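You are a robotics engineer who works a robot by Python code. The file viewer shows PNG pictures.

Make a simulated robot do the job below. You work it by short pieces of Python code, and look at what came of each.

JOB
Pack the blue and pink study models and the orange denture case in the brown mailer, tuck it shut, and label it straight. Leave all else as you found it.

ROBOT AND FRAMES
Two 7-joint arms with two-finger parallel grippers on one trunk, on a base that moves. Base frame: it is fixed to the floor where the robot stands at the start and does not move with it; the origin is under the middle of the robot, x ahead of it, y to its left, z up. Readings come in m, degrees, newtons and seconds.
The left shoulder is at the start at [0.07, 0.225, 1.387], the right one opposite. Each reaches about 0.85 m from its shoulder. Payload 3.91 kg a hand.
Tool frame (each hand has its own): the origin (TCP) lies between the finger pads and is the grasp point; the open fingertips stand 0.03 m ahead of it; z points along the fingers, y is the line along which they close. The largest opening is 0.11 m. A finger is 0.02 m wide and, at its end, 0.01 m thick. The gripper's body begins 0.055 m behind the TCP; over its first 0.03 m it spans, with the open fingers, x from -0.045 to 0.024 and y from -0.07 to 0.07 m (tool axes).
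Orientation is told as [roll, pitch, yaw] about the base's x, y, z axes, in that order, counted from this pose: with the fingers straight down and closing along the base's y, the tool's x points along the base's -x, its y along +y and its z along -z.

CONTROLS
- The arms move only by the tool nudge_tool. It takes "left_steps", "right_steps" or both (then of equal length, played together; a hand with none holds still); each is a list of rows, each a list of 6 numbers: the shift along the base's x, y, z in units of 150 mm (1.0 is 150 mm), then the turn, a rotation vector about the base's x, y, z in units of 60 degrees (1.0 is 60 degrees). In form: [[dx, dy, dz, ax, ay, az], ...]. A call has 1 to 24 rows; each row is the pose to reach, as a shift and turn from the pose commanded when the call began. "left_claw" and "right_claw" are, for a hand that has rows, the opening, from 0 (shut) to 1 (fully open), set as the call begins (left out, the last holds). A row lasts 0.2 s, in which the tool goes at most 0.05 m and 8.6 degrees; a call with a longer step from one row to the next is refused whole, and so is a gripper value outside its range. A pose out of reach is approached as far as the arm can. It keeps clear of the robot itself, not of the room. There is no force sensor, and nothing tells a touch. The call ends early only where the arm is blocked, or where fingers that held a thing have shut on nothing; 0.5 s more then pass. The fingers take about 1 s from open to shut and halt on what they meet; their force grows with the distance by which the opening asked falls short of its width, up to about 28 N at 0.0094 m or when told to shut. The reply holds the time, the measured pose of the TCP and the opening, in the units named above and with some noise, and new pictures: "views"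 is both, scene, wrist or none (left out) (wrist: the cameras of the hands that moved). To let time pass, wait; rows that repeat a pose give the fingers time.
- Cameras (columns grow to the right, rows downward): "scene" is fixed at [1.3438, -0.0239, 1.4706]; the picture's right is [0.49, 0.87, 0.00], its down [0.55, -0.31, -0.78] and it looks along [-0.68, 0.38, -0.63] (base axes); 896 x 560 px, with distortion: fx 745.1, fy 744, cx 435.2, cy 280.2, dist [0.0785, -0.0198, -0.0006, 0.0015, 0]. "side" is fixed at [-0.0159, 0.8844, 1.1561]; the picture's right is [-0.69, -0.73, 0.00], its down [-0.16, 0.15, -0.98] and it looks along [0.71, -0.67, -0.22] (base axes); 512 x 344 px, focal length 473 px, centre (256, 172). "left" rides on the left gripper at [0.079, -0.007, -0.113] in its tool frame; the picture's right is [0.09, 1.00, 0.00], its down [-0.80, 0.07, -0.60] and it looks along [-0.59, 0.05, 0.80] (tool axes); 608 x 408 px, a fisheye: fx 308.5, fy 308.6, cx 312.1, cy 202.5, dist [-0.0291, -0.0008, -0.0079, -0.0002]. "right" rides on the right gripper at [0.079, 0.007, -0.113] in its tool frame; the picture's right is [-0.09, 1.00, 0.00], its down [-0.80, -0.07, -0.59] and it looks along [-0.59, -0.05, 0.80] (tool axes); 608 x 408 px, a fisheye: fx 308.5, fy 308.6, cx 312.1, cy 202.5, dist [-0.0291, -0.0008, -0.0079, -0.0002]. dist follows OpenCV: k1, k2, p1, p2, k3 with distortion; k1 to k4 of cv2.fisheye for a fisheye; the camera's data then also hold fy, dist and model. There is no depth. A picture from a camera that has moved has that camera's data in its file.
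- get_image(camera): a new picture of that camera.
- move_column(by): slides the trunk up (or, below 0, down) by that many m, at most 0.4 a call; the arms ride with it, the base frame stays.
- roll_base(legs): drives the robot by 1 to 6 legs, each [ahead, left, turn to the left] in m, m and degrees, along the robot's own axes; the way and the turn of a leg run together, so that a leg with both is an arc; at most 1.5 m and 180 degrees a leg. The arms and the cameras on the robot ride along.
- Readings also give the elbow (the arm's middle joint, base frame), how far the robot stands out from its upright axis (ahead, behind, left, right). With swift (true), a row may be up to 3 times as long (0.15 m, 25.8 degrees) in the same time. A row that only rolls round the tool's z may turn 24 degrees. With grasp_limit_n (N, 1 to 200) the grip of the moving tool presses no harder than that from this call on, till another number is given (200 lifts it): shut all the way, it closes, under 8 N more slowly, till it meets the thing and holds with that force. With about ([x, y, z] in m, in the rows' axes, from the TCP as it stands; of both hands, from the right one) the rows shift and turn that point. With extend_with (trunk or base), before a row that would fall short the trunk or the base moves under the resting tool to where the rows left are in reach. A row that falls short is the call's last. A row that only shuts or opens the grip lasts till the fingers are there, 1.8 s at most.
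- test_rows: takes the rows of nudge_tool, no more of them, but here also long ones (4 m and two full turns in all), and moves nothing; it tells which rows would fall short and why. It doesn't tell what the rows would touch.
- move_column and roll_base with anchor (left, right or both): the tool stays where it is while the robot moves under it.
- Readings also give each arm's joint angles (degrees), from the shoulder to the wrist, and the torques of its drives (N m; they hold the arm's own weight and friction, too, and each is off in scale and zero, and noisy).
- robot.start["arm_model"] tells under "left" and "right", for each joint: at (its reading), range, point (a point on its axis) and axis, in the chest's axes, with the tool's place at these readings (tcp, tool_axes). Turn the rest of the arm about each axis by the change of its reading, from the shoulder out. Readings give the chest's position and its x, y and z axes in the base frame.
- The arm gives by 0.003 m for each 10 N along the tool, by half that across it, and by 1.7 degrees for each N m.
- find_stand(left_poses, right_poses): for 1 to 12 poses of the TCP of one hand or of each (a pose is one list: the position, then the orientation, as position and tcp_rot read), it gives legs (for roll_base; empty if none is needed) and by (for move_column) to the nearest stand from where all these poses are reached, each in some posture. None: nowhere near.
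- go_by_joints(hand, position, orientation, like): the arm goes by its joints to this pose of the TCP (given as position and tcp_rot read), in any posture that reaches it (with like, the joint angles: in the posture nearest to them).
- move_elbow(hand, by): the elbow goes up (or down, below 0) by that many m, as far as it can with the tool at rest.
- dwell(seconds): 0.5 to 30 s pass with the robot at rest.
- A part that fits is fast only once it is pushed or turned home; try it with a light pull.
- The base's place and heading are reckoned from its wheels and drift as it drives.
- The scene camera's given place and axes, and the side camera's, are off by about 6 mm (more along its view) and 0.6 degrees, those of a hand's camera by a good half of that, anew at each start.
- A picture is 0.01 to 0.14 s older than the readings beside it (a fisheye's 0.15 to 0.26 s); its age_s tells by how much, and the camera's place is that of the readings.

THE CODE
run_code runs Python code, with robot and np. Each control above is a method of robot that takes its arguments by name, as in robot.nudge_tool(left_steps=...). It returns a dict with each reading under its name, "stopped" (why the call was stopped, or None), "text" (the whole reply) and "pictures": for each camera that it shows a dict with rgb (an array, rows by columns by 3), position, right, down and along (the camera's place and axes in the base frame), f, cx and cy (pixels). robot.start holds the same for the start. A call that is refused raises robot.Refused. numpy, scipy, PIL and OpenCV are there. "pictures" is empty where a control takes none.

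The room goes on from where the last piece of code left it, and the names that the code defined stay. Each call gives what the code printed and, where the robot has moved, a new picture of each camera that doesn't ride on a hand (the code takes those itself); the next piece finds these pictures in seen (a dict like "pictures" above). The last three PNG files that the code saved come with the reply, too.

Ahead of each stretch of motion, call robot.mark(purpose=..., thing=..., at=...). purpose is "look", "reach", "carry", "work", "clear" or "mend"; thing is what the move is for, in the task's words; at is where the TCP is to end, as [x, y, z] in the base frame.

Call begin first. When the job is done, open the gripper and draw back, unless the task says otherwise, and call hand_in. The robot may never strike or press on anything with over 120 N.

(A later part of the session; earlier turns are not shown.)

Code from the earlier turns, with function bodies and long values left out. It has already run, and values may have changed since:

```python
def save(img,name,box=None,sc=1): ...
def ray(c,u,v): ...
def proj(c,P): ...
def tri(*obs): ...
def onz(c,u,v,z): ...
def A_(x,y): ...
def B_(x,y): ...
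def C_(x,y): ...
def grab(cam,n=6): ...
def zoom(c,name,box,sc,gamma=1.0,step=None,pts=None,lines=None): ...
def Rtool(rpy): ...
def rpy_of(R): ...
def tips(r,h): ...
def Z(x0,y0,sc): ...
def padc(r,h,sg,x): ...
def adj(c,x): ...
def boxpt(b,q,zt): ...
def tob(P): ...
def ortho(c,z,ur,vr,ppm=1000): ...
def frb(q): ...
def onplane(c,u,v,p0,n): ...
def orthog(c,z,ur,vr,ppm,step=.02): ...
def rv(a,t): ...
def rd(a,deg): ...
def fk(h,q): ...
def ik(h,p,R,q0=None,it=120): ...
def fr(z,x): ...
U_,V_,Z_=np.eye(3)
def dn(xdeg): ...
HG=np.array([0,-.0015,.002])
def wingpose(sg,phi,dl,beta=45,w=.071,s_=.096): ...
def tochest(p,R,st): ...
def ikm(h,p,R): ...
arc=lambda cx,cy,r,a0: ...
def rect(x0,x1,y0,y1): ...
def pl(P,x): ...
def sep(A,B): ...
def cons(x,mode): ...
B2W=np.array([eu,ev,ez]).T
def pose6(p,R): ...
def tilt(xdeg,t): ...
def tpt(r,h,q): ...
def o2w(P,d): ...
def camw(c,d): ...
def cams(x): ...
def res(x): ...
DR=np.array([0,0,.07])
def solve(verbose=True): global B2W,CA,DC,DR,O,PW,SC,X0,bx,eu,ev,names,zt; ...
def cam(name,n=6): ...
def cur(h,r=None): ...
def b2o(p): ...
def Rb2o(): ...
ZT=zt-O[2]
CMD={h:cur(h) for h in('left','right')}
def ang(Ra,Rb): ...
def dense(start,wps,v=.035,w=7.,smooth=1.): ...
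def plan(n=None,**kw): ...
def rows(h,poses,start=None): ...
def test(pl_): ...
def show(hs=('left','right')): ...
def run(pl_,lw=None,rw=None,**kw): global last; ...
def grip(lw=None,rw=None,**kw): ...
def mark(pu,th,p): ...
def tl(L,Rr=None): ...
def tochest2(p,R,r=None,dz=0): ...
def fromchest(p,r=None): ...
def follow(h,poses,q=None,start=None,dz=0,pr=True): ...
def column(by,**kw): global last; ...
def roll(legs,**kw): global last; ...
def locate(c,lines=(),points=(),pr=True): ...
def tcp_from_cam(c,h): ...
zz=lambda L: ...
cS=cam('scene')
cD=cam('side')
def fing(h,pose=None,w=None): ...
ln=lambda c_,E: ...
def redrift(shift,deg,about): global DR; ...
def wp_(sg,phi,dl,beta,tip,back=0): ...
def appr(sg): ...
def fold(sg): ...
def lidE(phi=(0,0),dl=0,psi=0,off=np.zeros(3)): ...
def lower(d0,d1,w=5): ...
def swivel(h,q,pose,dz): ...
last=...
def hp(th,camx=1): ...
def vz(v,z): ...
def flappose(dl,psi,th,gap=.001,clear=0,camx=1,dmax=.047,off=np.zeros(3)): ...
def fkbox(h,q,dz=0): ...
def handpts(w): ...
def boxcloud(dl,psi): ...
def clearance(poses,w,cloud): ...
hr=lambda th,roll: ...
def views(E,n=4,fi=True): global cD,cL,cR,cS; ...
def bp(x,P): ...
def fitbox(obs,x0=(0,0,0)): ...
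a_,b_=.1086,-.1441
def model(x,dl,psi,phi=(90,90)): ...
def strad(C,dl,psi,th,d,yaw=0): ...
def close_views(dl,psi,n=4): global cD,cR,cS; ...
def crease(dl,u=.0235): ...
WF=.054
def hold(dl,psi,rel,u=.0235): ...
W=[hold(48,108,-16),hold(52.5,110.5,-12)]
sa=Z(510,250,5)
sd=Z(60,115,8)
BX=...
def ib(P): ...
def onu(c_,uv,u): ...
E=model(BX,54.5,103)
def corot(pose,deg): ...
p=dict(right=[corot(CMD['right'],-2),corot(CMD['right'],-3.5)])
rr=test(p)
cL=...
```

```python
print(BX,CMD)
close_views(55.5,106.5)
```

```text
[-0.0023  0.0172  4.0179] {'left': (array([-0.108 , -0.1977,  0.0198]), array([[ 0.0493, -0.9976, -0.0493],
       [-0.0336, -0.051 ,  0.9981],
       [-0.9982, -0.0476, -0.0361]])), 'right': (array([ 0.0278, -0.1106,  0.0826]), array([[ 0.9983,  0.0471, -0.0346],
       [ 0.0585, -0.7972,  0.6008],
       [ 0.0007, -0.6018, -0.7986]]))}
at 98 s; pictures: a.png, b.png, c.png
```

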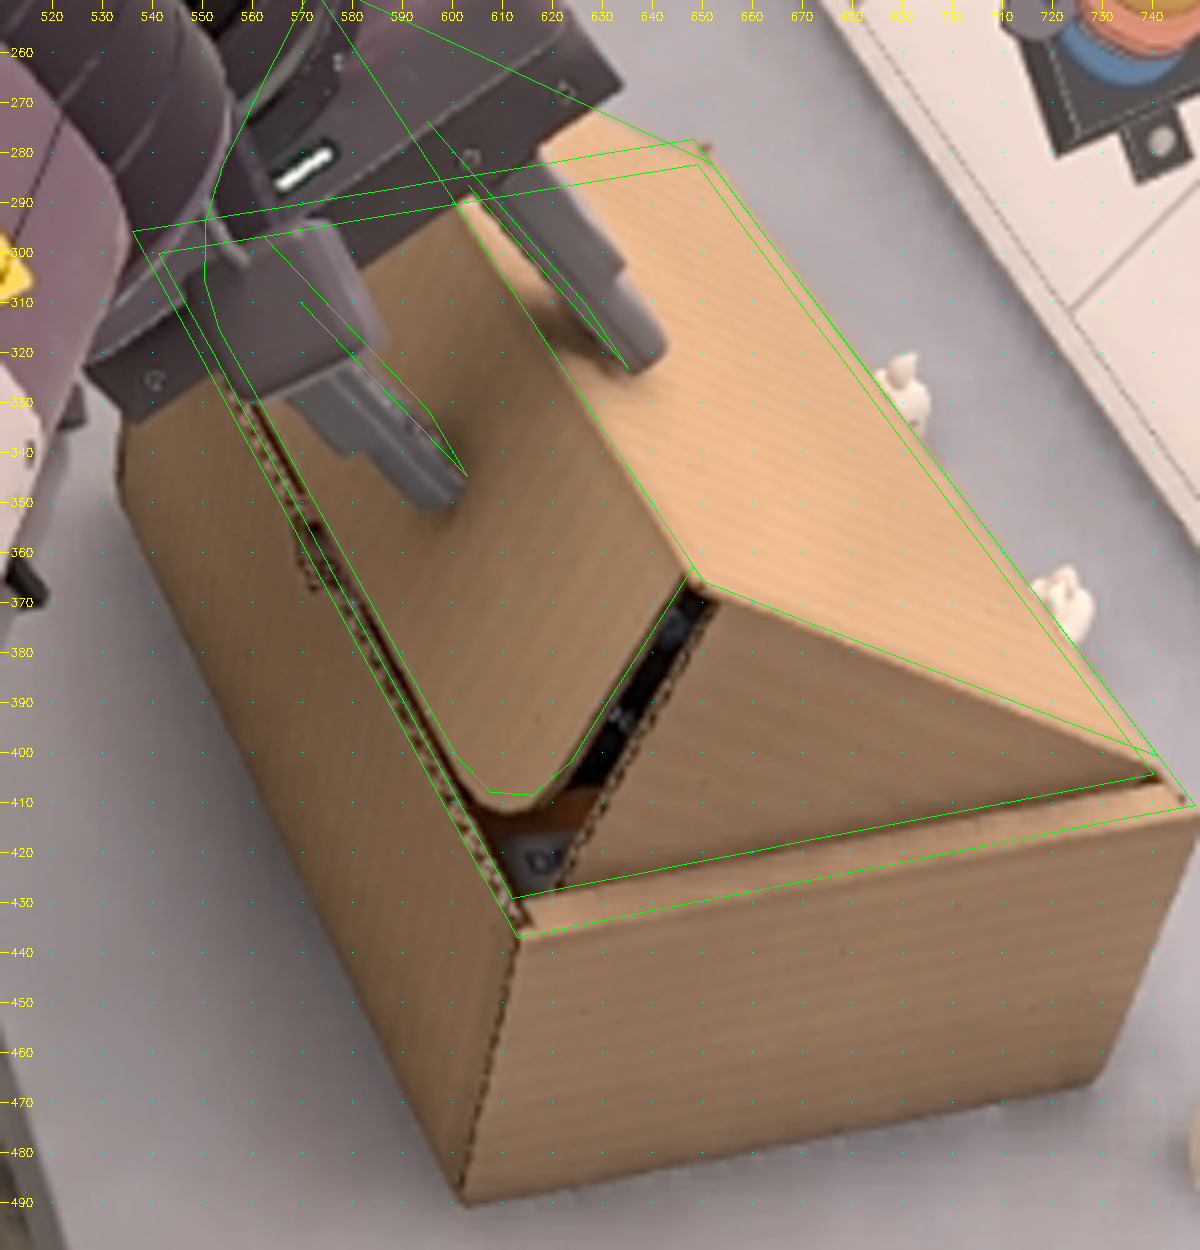

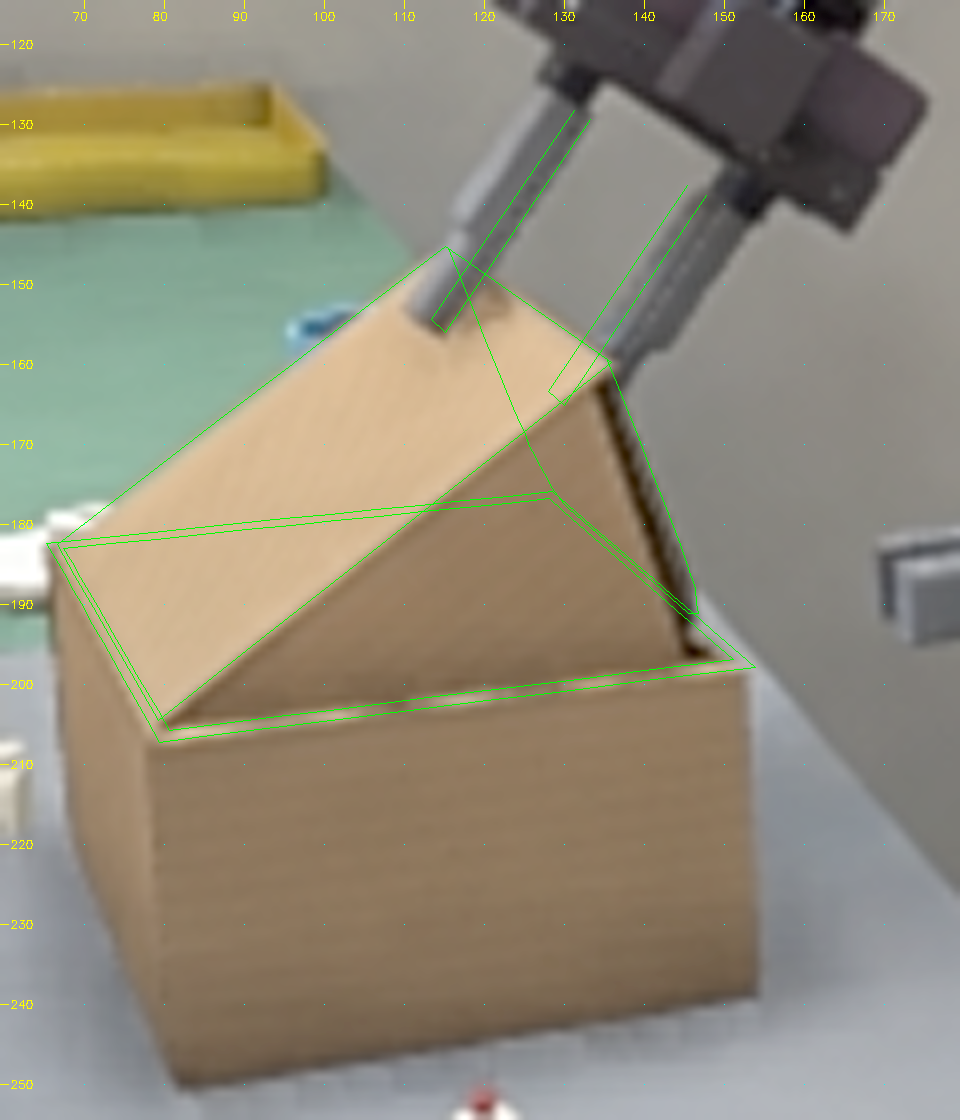

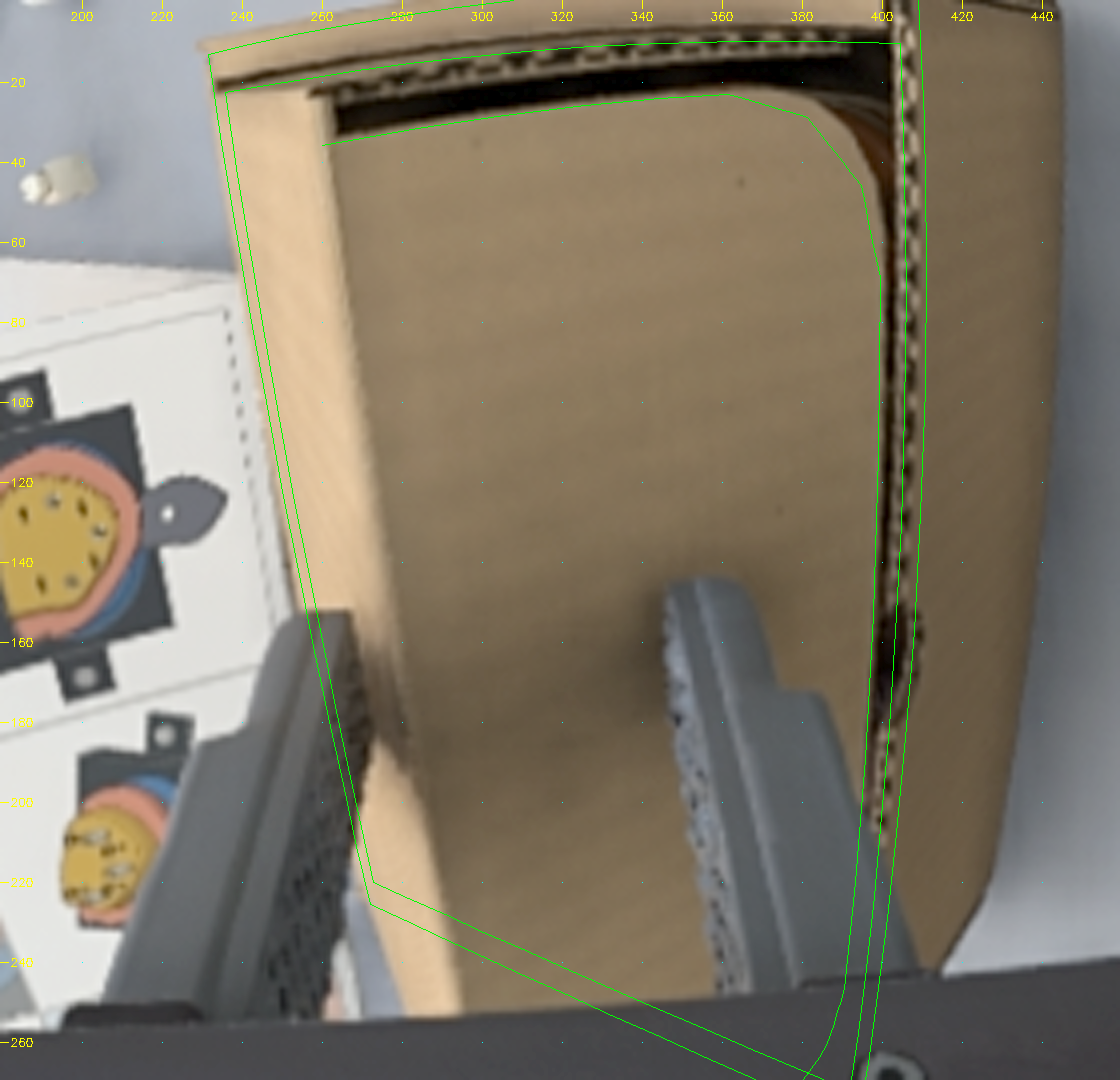

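```python
p,R=CMD['right']
tgt=(p-R[:,1]*0.002,R)
print(R[:,1])
pl={'right':[tgt,tgt]}
r=test(pl)
if 'every row' in r['text']:
    mark('work','tuck flap of the brown mailer',corot(tgt,10)[0])
    run({'right':[tgt]},rw=0.0332)
    close_views(55.5,109)
```

```text
[ 0.0471 -0.7972 -0.6018]
{'right': 2} every row is in reach
t 99.1
right p [ 0.0298 -0.1096  0.0819] err mm [ 2.1 -0.6 -1.9] deg 0.4 w 0.0355 q [24.1, 28.4, -63.8, 114.8, -9.9, -80.2, -18.2] tq [9.13, -0.94, 4.66, 7.82, 0.61, 0.19, -0.05]
at 99 s; pictures: scene, side, a.png, b.png, c.png
```

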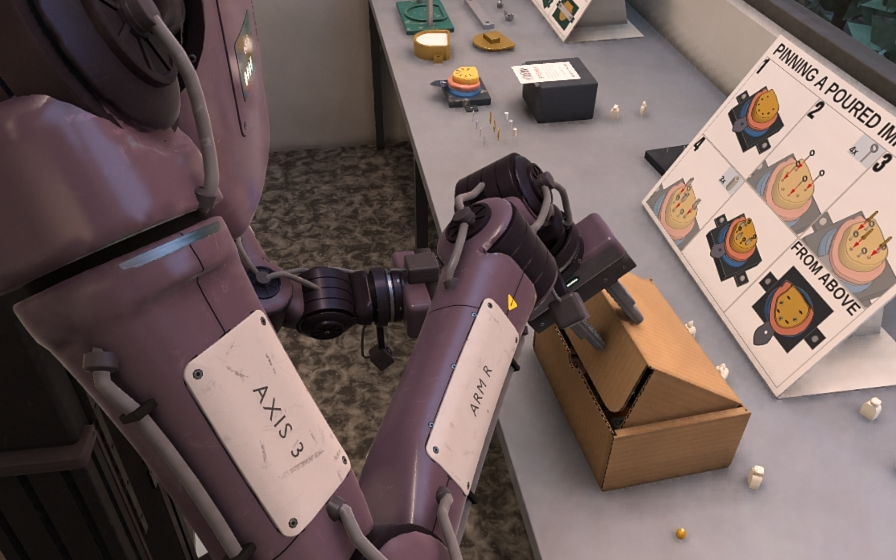

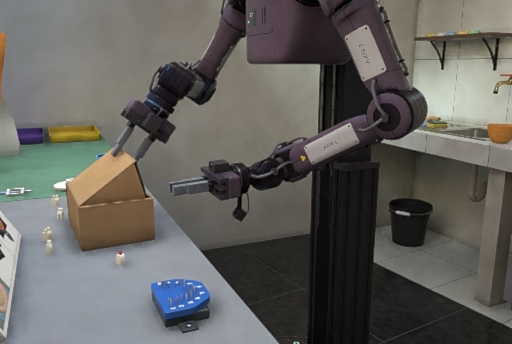

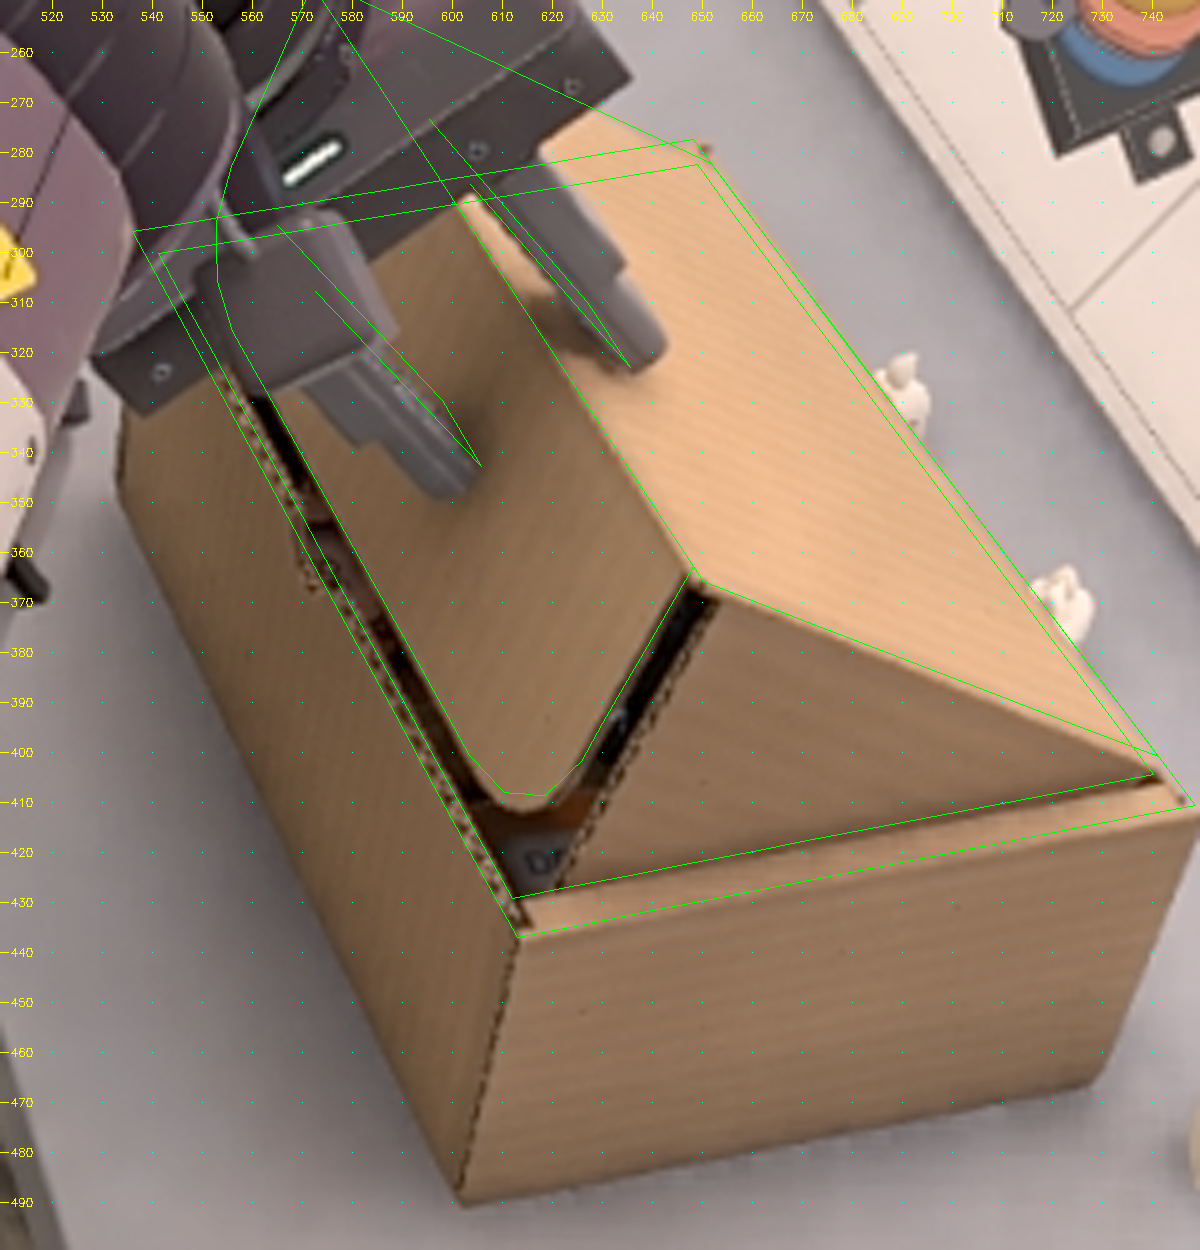

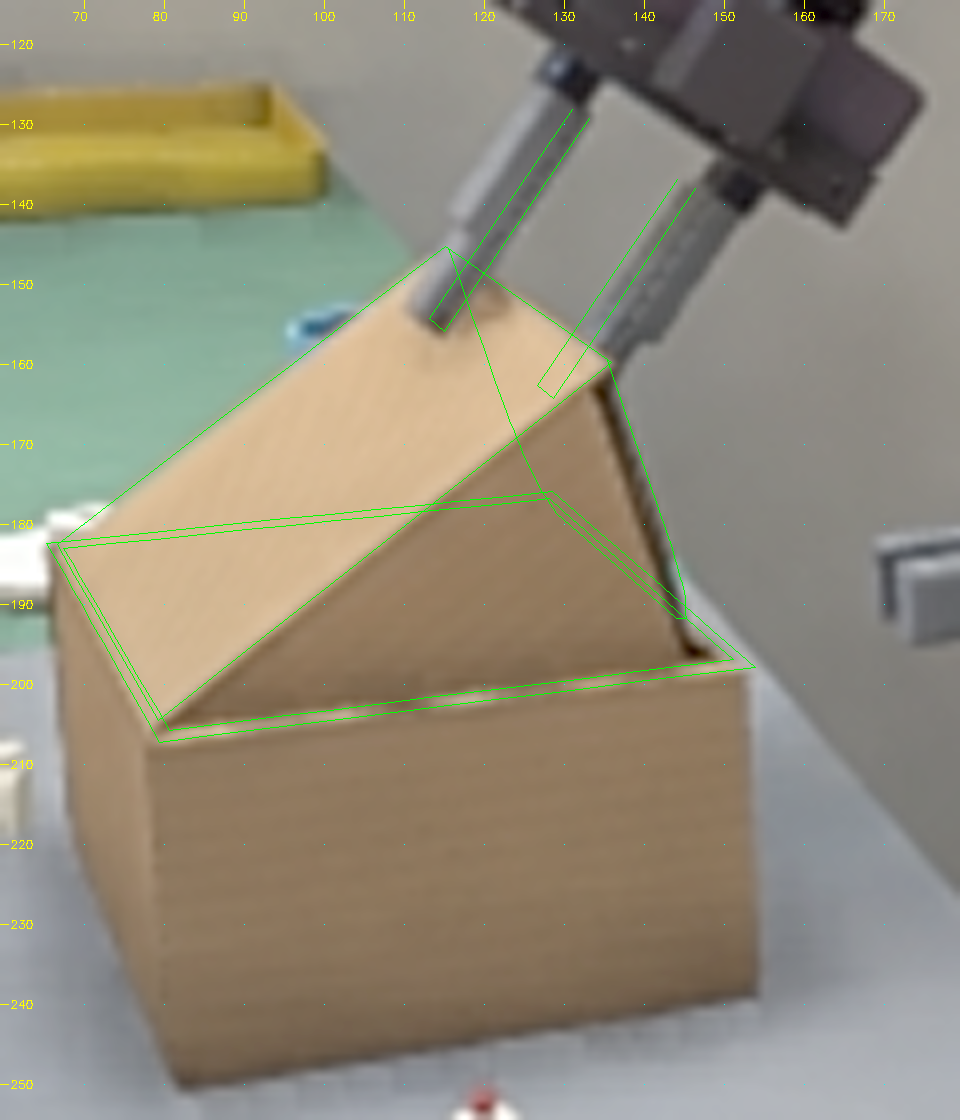

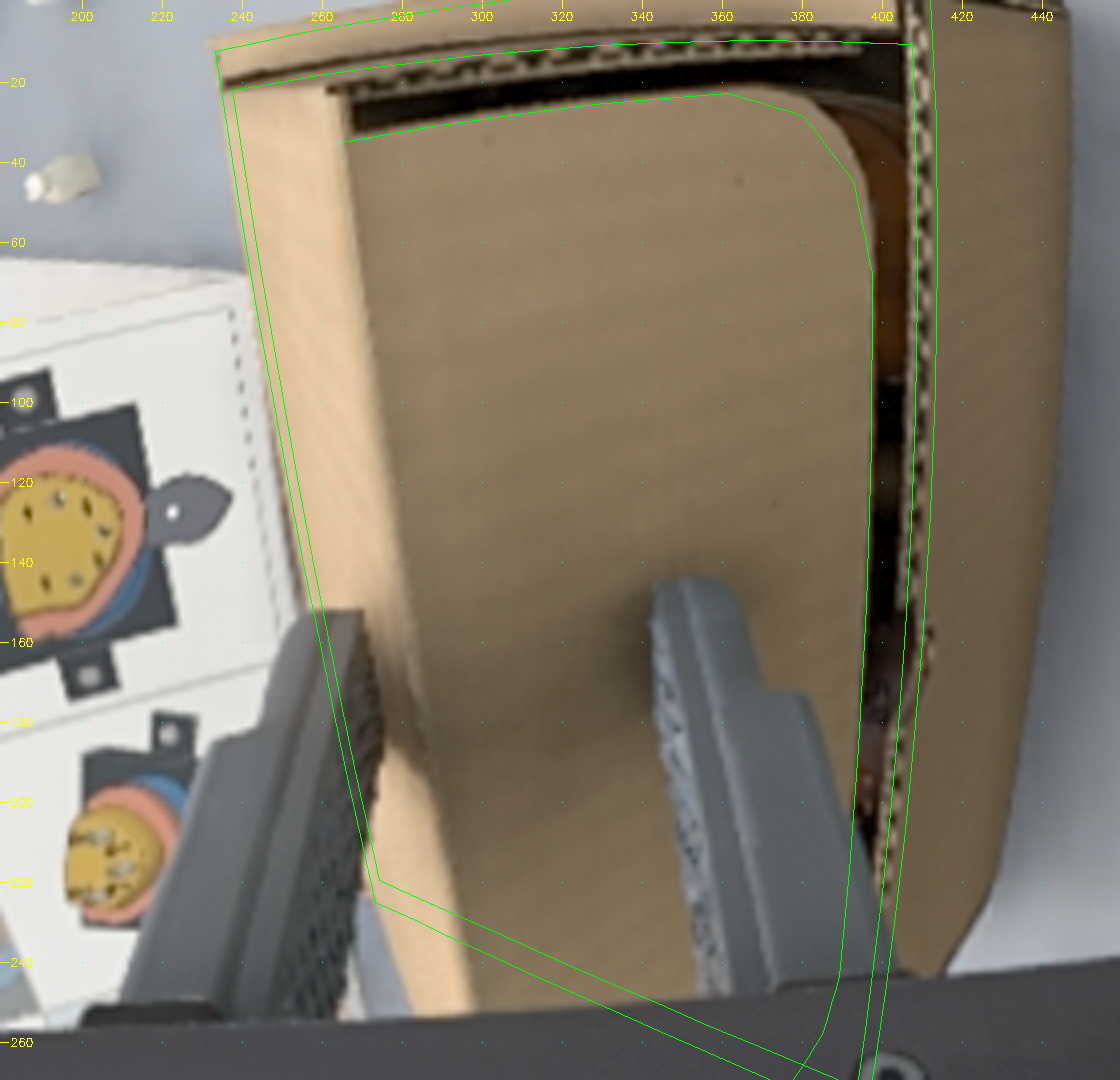

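```python
P0=CMD['right']
pl={'right':[corot(P0,d) for d in (1.5,3.5,6,8.5,10)]}
r=test(pl)
if 'every row' in r['text']:
    run(pl)
    close_views(65.5,109)
```

```text
{'right': 5} every row is in reach
t 100.5
right p [ 0.0281 -0.1217  0.0608] err mm [-0.5 -0.4  0.2] deg 0.2 w 0.0347 q [54.2, 31.9, -106.0, 113.9, 11.3, -76.6, -1.8] tq [10.04, 0.22, 6.17, 4.53, 0.8, -0.29, -0.09]
at 101 s; pictures: scene, side, a.png, b.png, c.png
```

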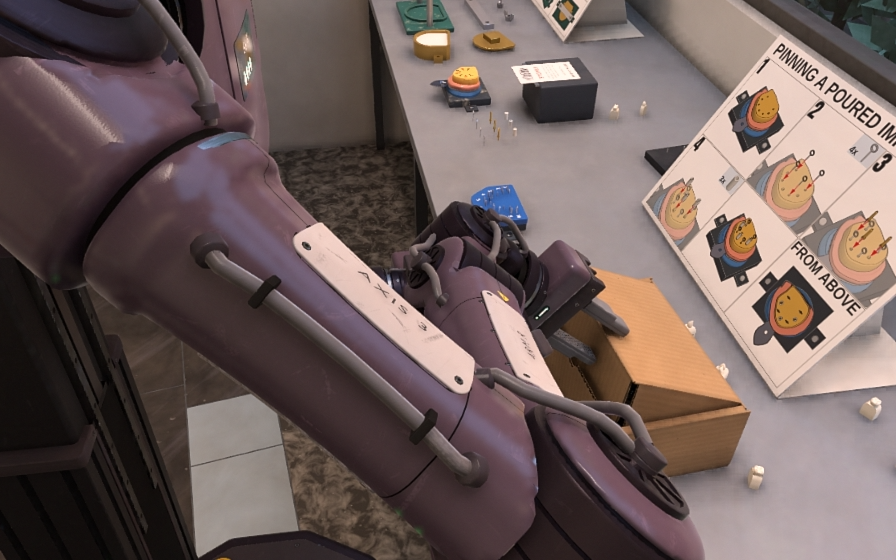

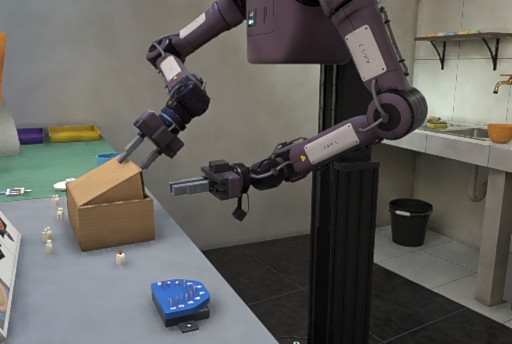

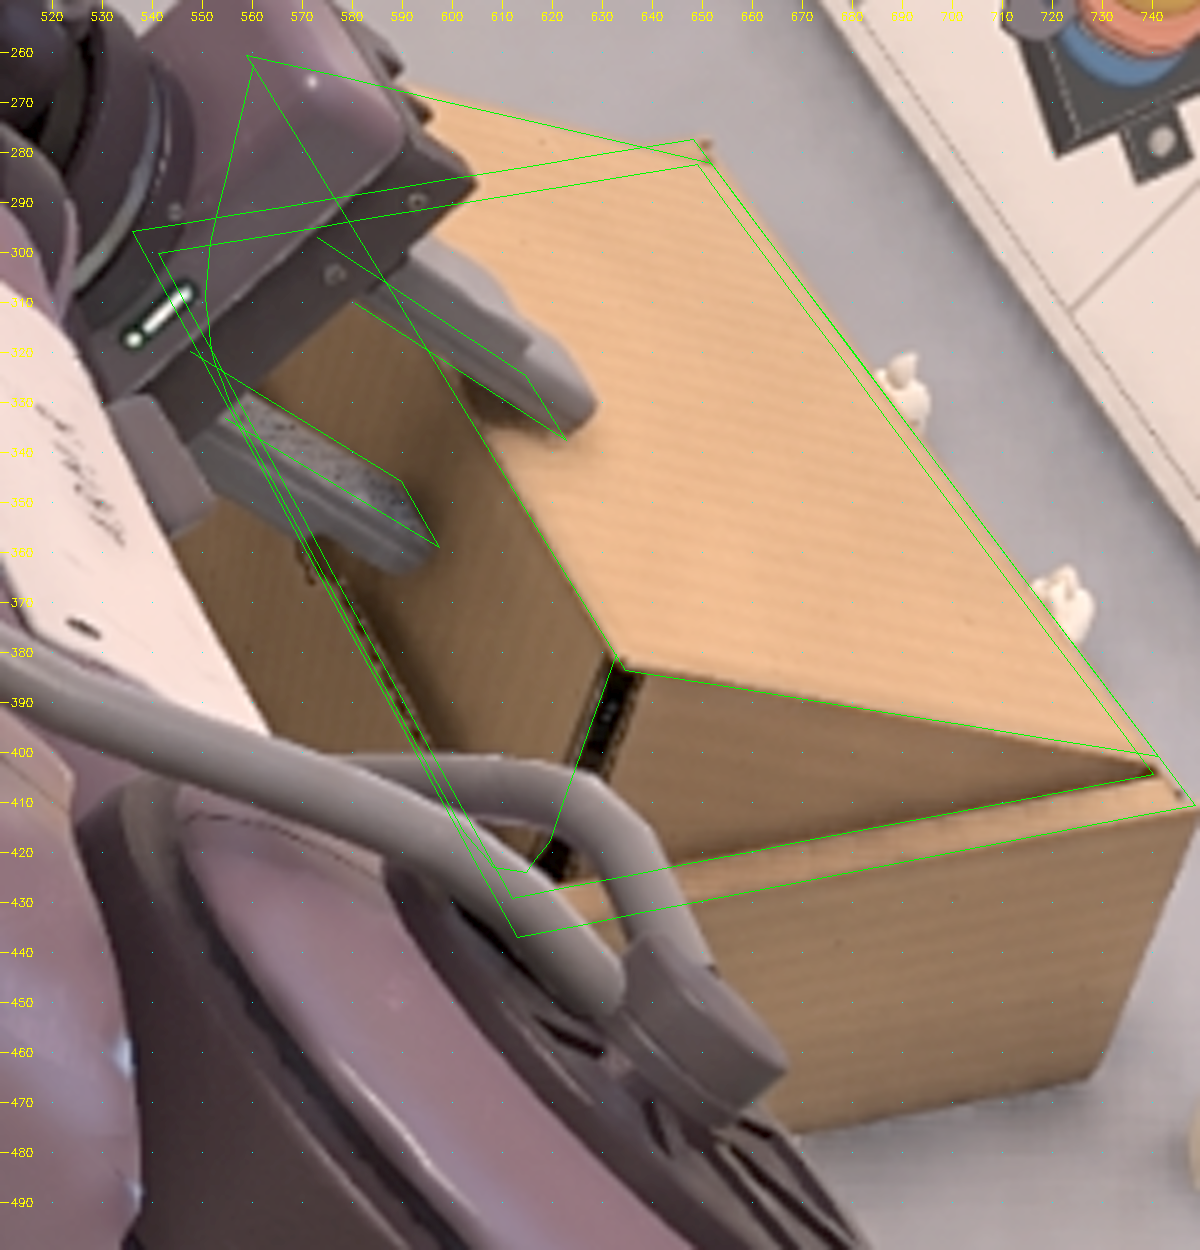

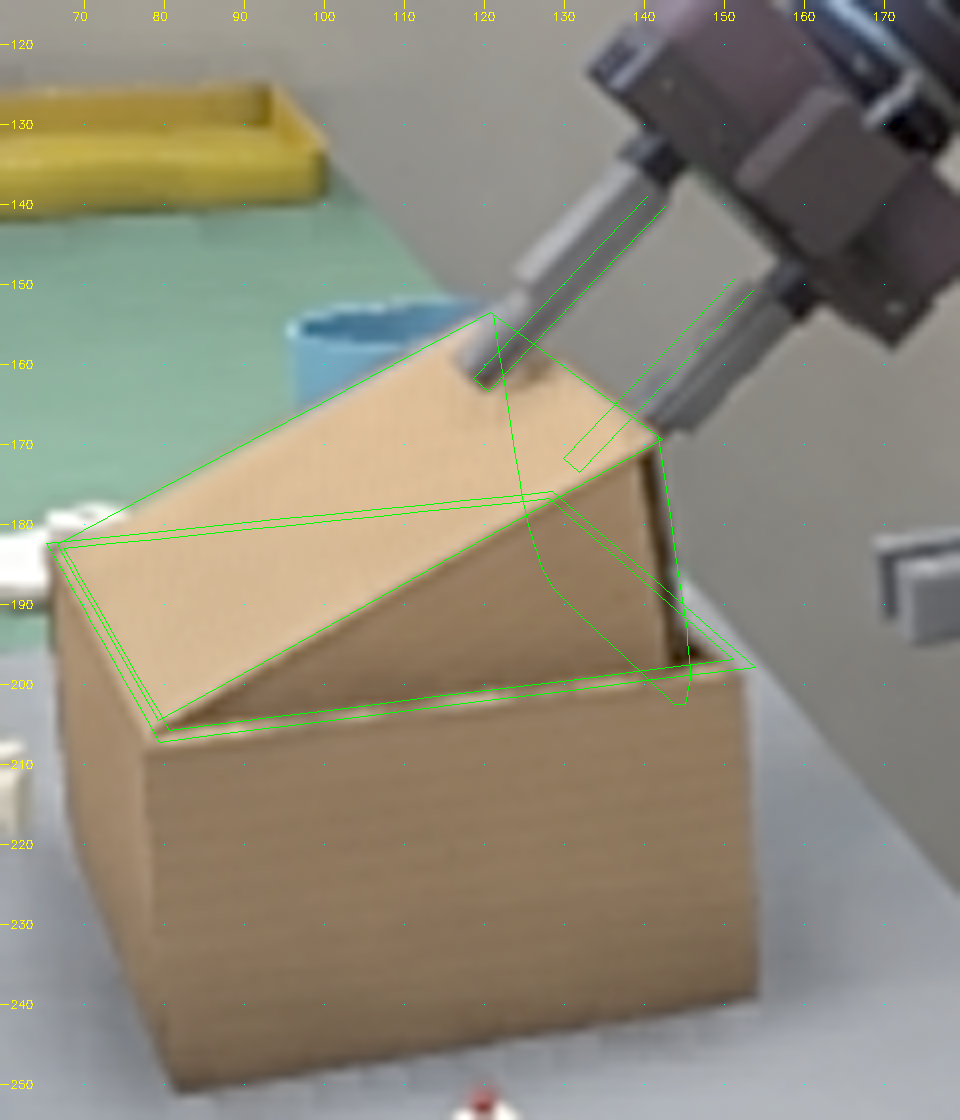

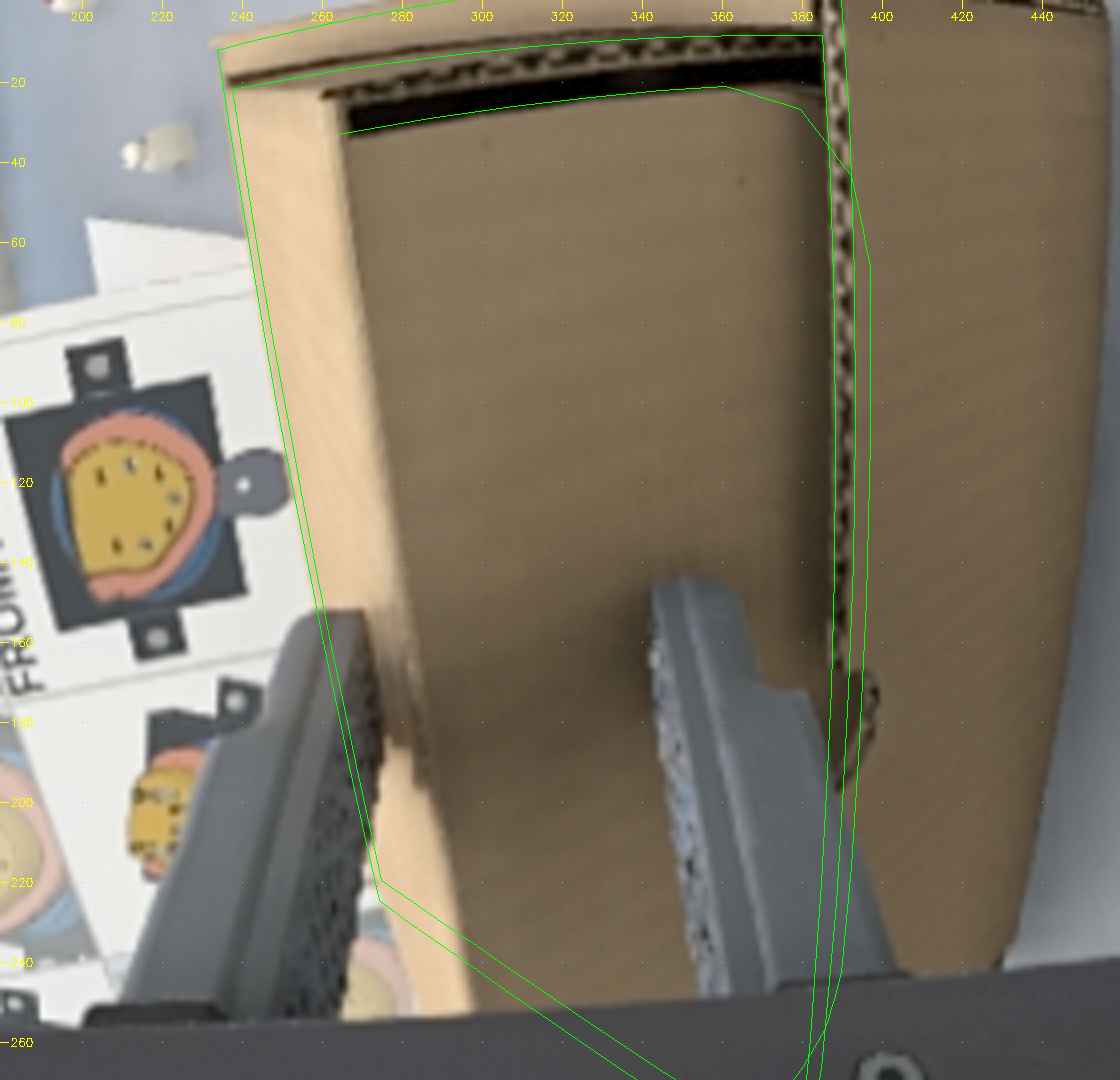

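```python
p,R=CMD['right'];w0=0.0347
F0=p+R@np.array([0,-w0/2,.03]);print('far tip local',ib(F0),'near',ib(p+R@np.array([0,w0/2,.03])))
print('elbow',tob(o2w(last['right_elbow'],DR)) if 'right_elbow' in last else [k for k in last])
ax=rd(Z_,BX[2])@U_
def press_pose(d,dth,w):
    F=corot((F0,R),d)[0];Rn=rd(ax,dth)@R
    return F-Rn@np.array([0,-w/2,.03]),Rn
seq=[(1,-3,.042),(3,-7,.052),(6,-11,.052),(10,-13,.052),(14,-14,.052),(18,-14,.052),(21,-14,.052)]
pl={'right':[press_pose(*s) for s in seq]}
for s,(pp,RR) in zip(seq,pl['right']):
    print(s,'far',ib(pp+RR@np.array([0,-s[2]/2,.03])),'near in',ib(pp+RR@np.array([0,s[2]/2,.03])),'near out',ib(pp+RR@np.array([0,s[2]/2+.01,.03])))
print('at 24.5',ib(corot((F0,R),24.5)[0]))
r=test(pl)
```

```text
far tip local [ 0.0215 -0.1065  0.0529] near [ 0.0211 -0.1302  0.0275]
elbow [ 0.3813 -0.285   0.2944]
(1, -3, 0.042) far [ 0.0215 -0.1074  0.051 ] near in [ 0.0211 -0.1376  0.0218] near out [ 0.021  -0.1448  0.0149]
(3, -7, 0.052) far [ 0.0215 -0.109   0.0473] near in [ 0.021  -0.1489  0.0139] near out [ 0.0209 -0.1565  0.0074]
(6, -11, 0.052) far [ 0.0215 -0.1113  0.0416] near in [ 0.021  -0.1533  0.011 ] near out [ 0.0209 -0.1614  0.0052]
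(10, -13, 0.052) far [ 0.0215 -0.1138  0.0338] near in [ 0.021  -0.1569  0.0048] near out [ 0.0209 -0.1652 -0.0008]
(14, -14, 0.052) far [ 0.0215 -0.1157  0.0259] near in [ 0.021  -0.1593 -0.0024] near out [ 0.0209 -0.1677 -0.0078]
(18, -14, 0.052) far [ 0.0215 -0.1171  0.0179] near in [ 0.021  -0.1607 -0.0104] near out [ 0.0209 -0.1691 -0.0159]
(21, -14, 0.052) far [ 0.0215 -0.1178  0.0118] near in [ 0.021  -0.1614 -0.0165] near out [ 0.0209 -0.1698 -0.0219]
at 24.5 [ 0.0215 -0.1182  0.0047]
{'right': 7} every row is in reach
at 101 s; pictures: scene, side
```

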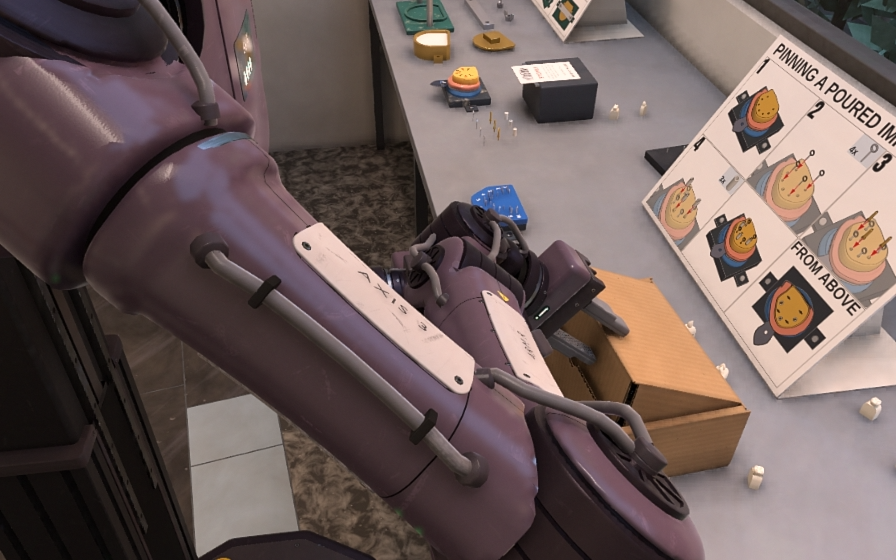

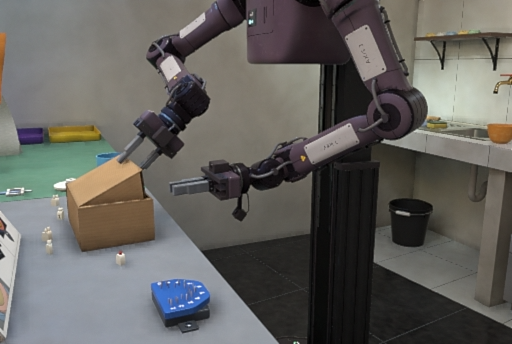

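```python
mark('work','lid of the brown mailer',press_pose(25,-14,.052)[0])
run(pl,rw=0.052)
close_views(86.5,93)
```

```text
t 102.3
right p [ 0.0305 -0.1374  0.0221] err mm [ 0.9 -0.5 -0.7] deg 0.3 w 0.0517 q [25.0, 30.3, -72.0, 110.1, -8.1, -75.5, -13.0] tq [8.23, -1.41, 5.23, 7.34, 0.5, 0.16, -0.15]
at 102 s; pictures: scene, side, a.png, b.png, c.png
```

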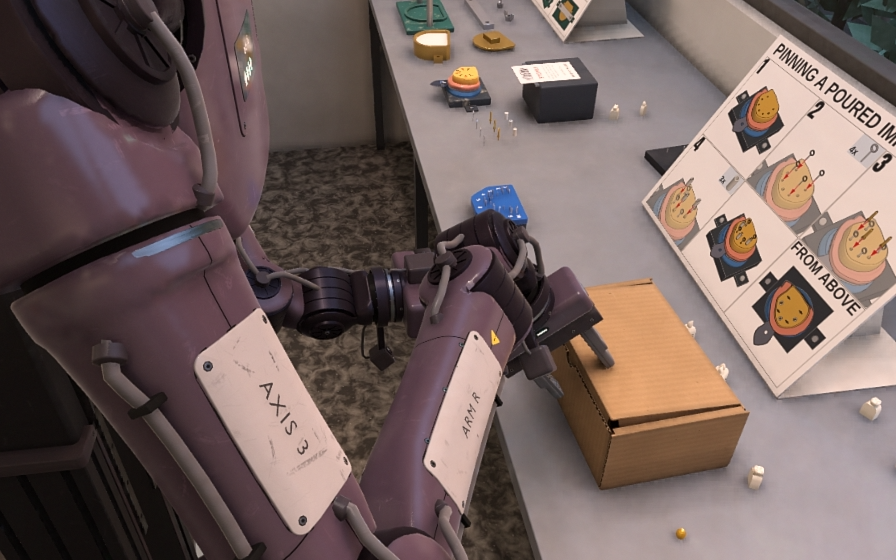

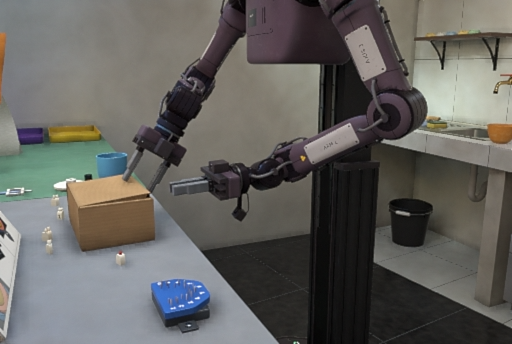

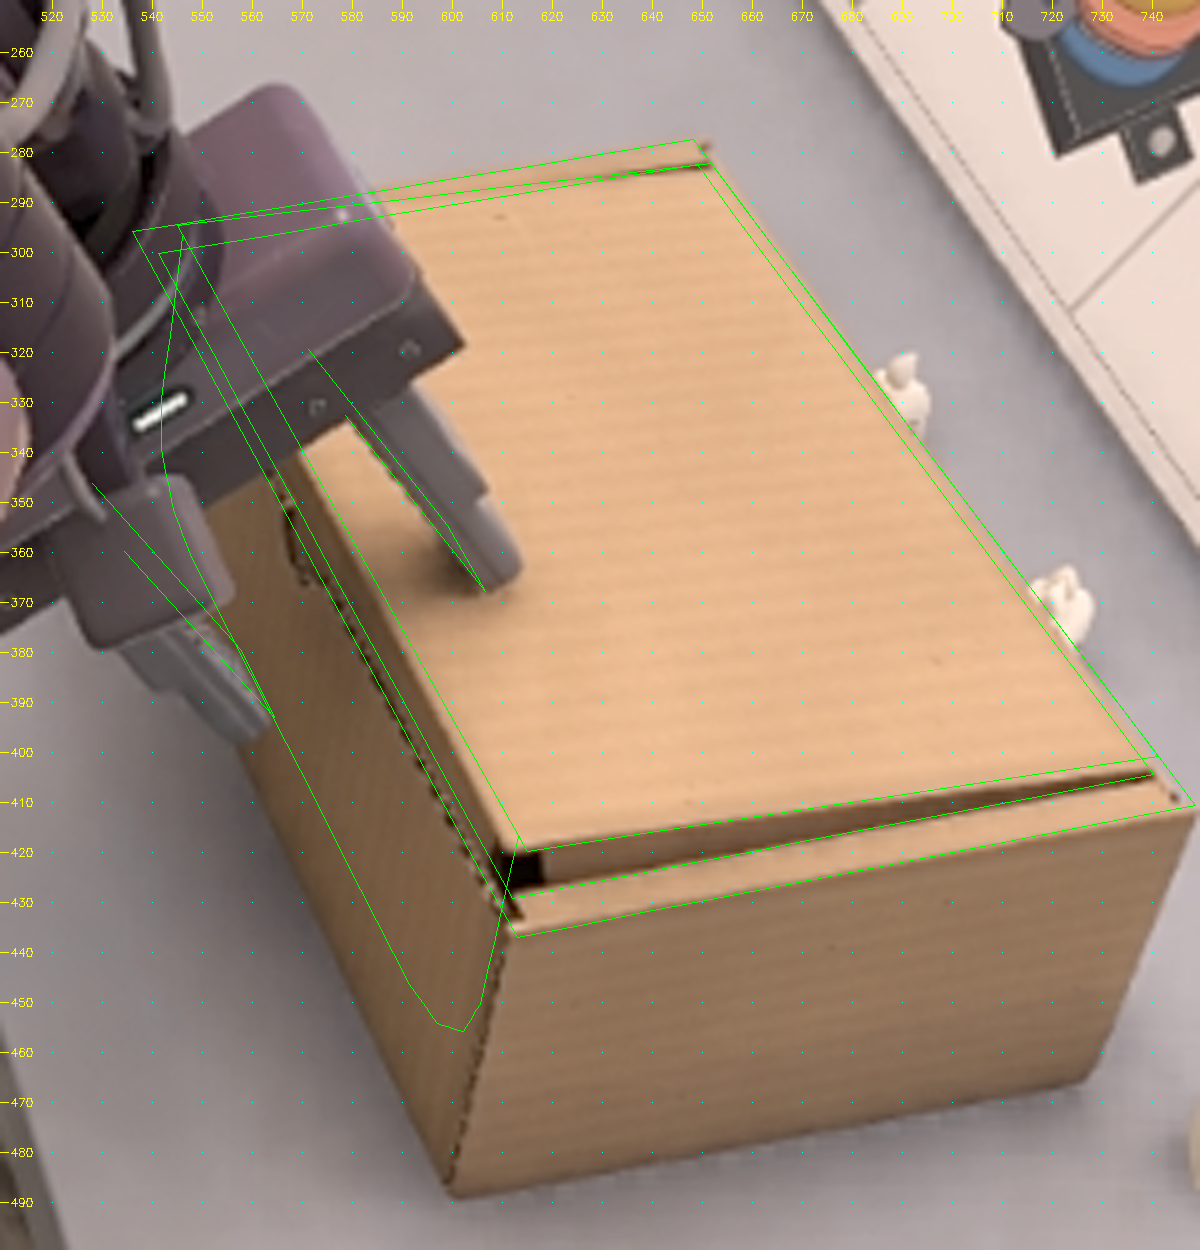

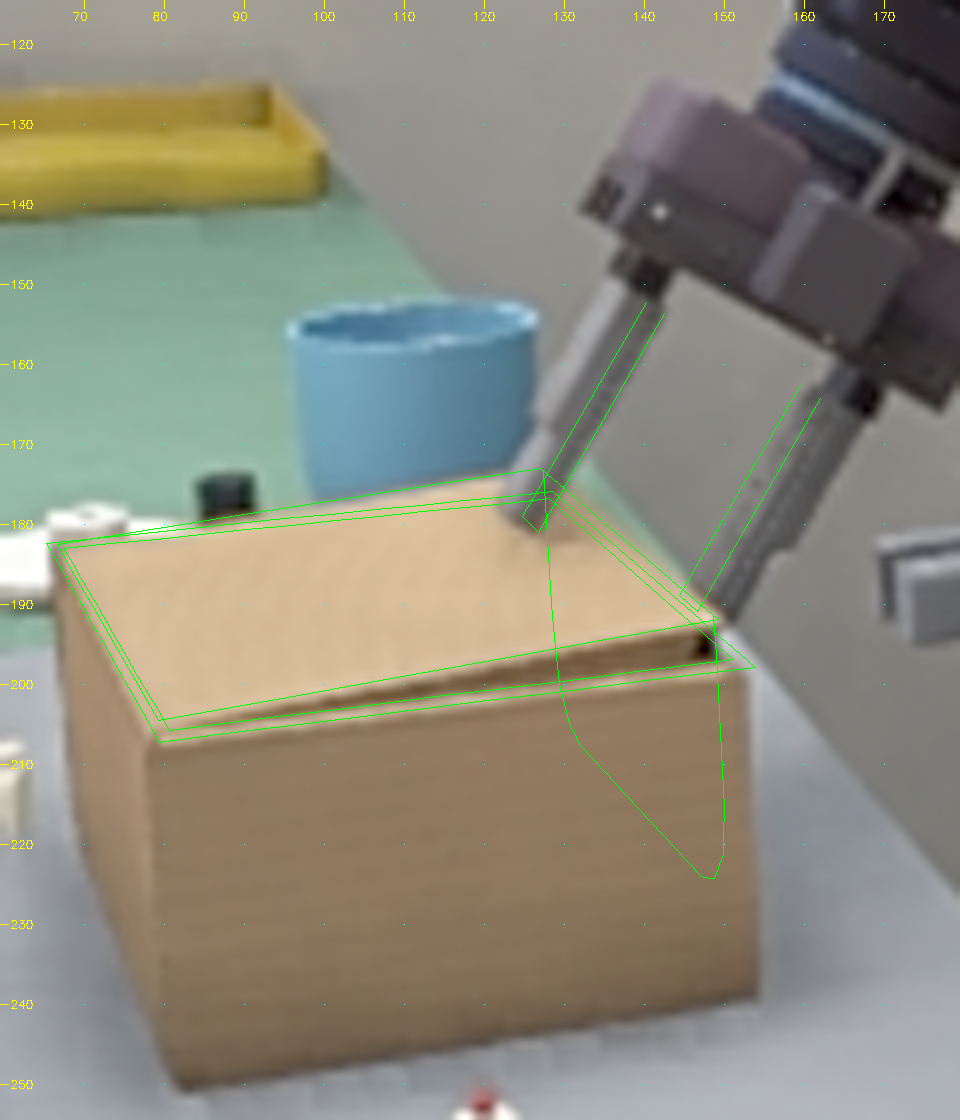

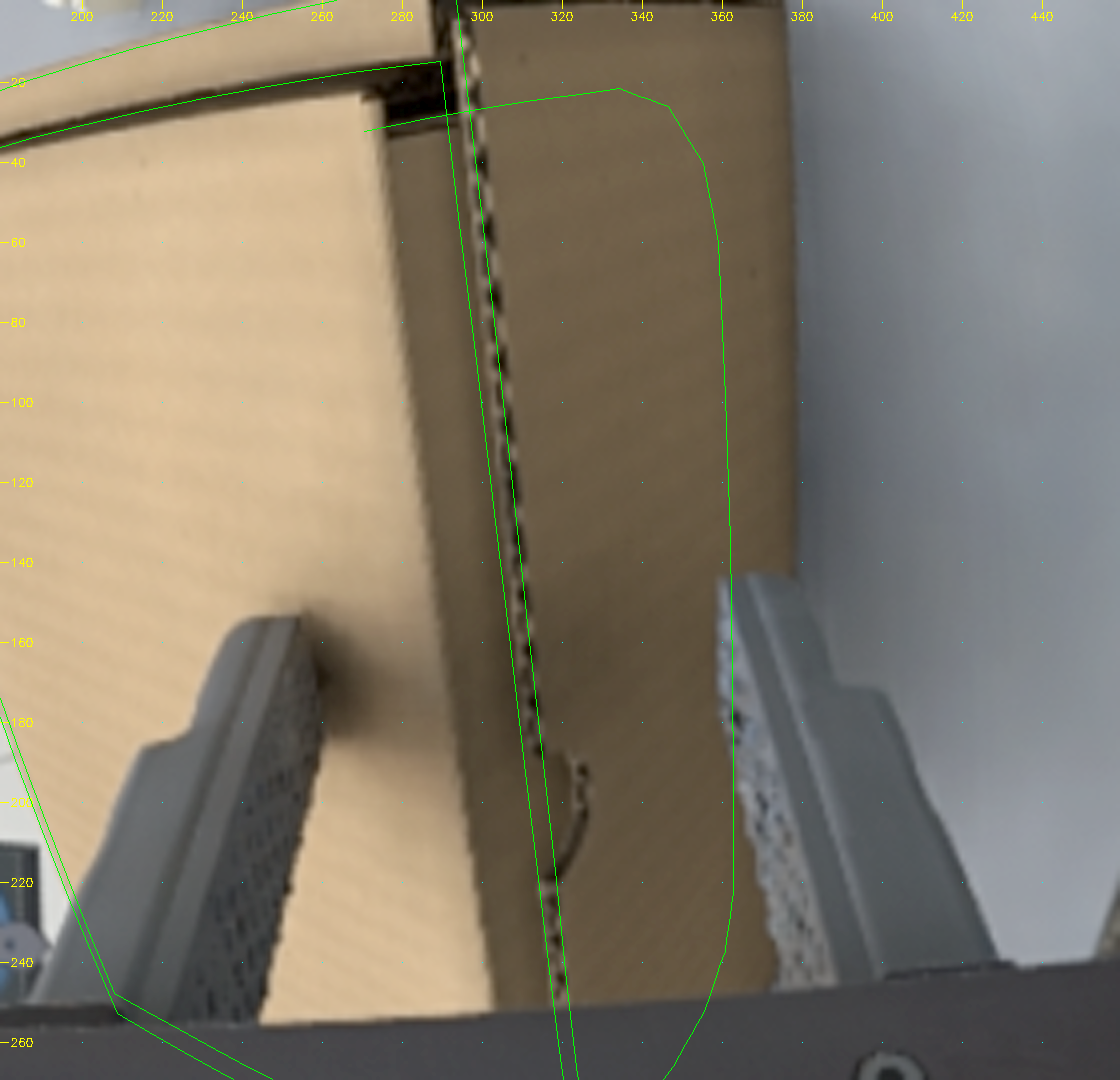

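```python
pl={'right':[press_pose(d,-14,.052) for d in (23,24.8,26)]}
print(ib(corot((F0,R),26)[0]))
r=test(pl)
if 'every row' in r['text']:
    run(pl)
    close_views(91,89)
```

```text
[ 0.0215 -0.1182  0.0017]
{'right': 3} every row is in reach
t 103.3
right p [ 0.0306 -0.138   0.0121] err mm [ 1.  -0.7 -0.6] deg 0.3 w 0.0523 q [26.1, 30.6, -74.3, 108.8, -6.7, -74.0, -12.3] tq [8.34, 0.69, 4.65, 6.17, 0.57, -0.29, -0.03]
at 103 s; pictures: scene, side, a.png, b.png, c.png
```

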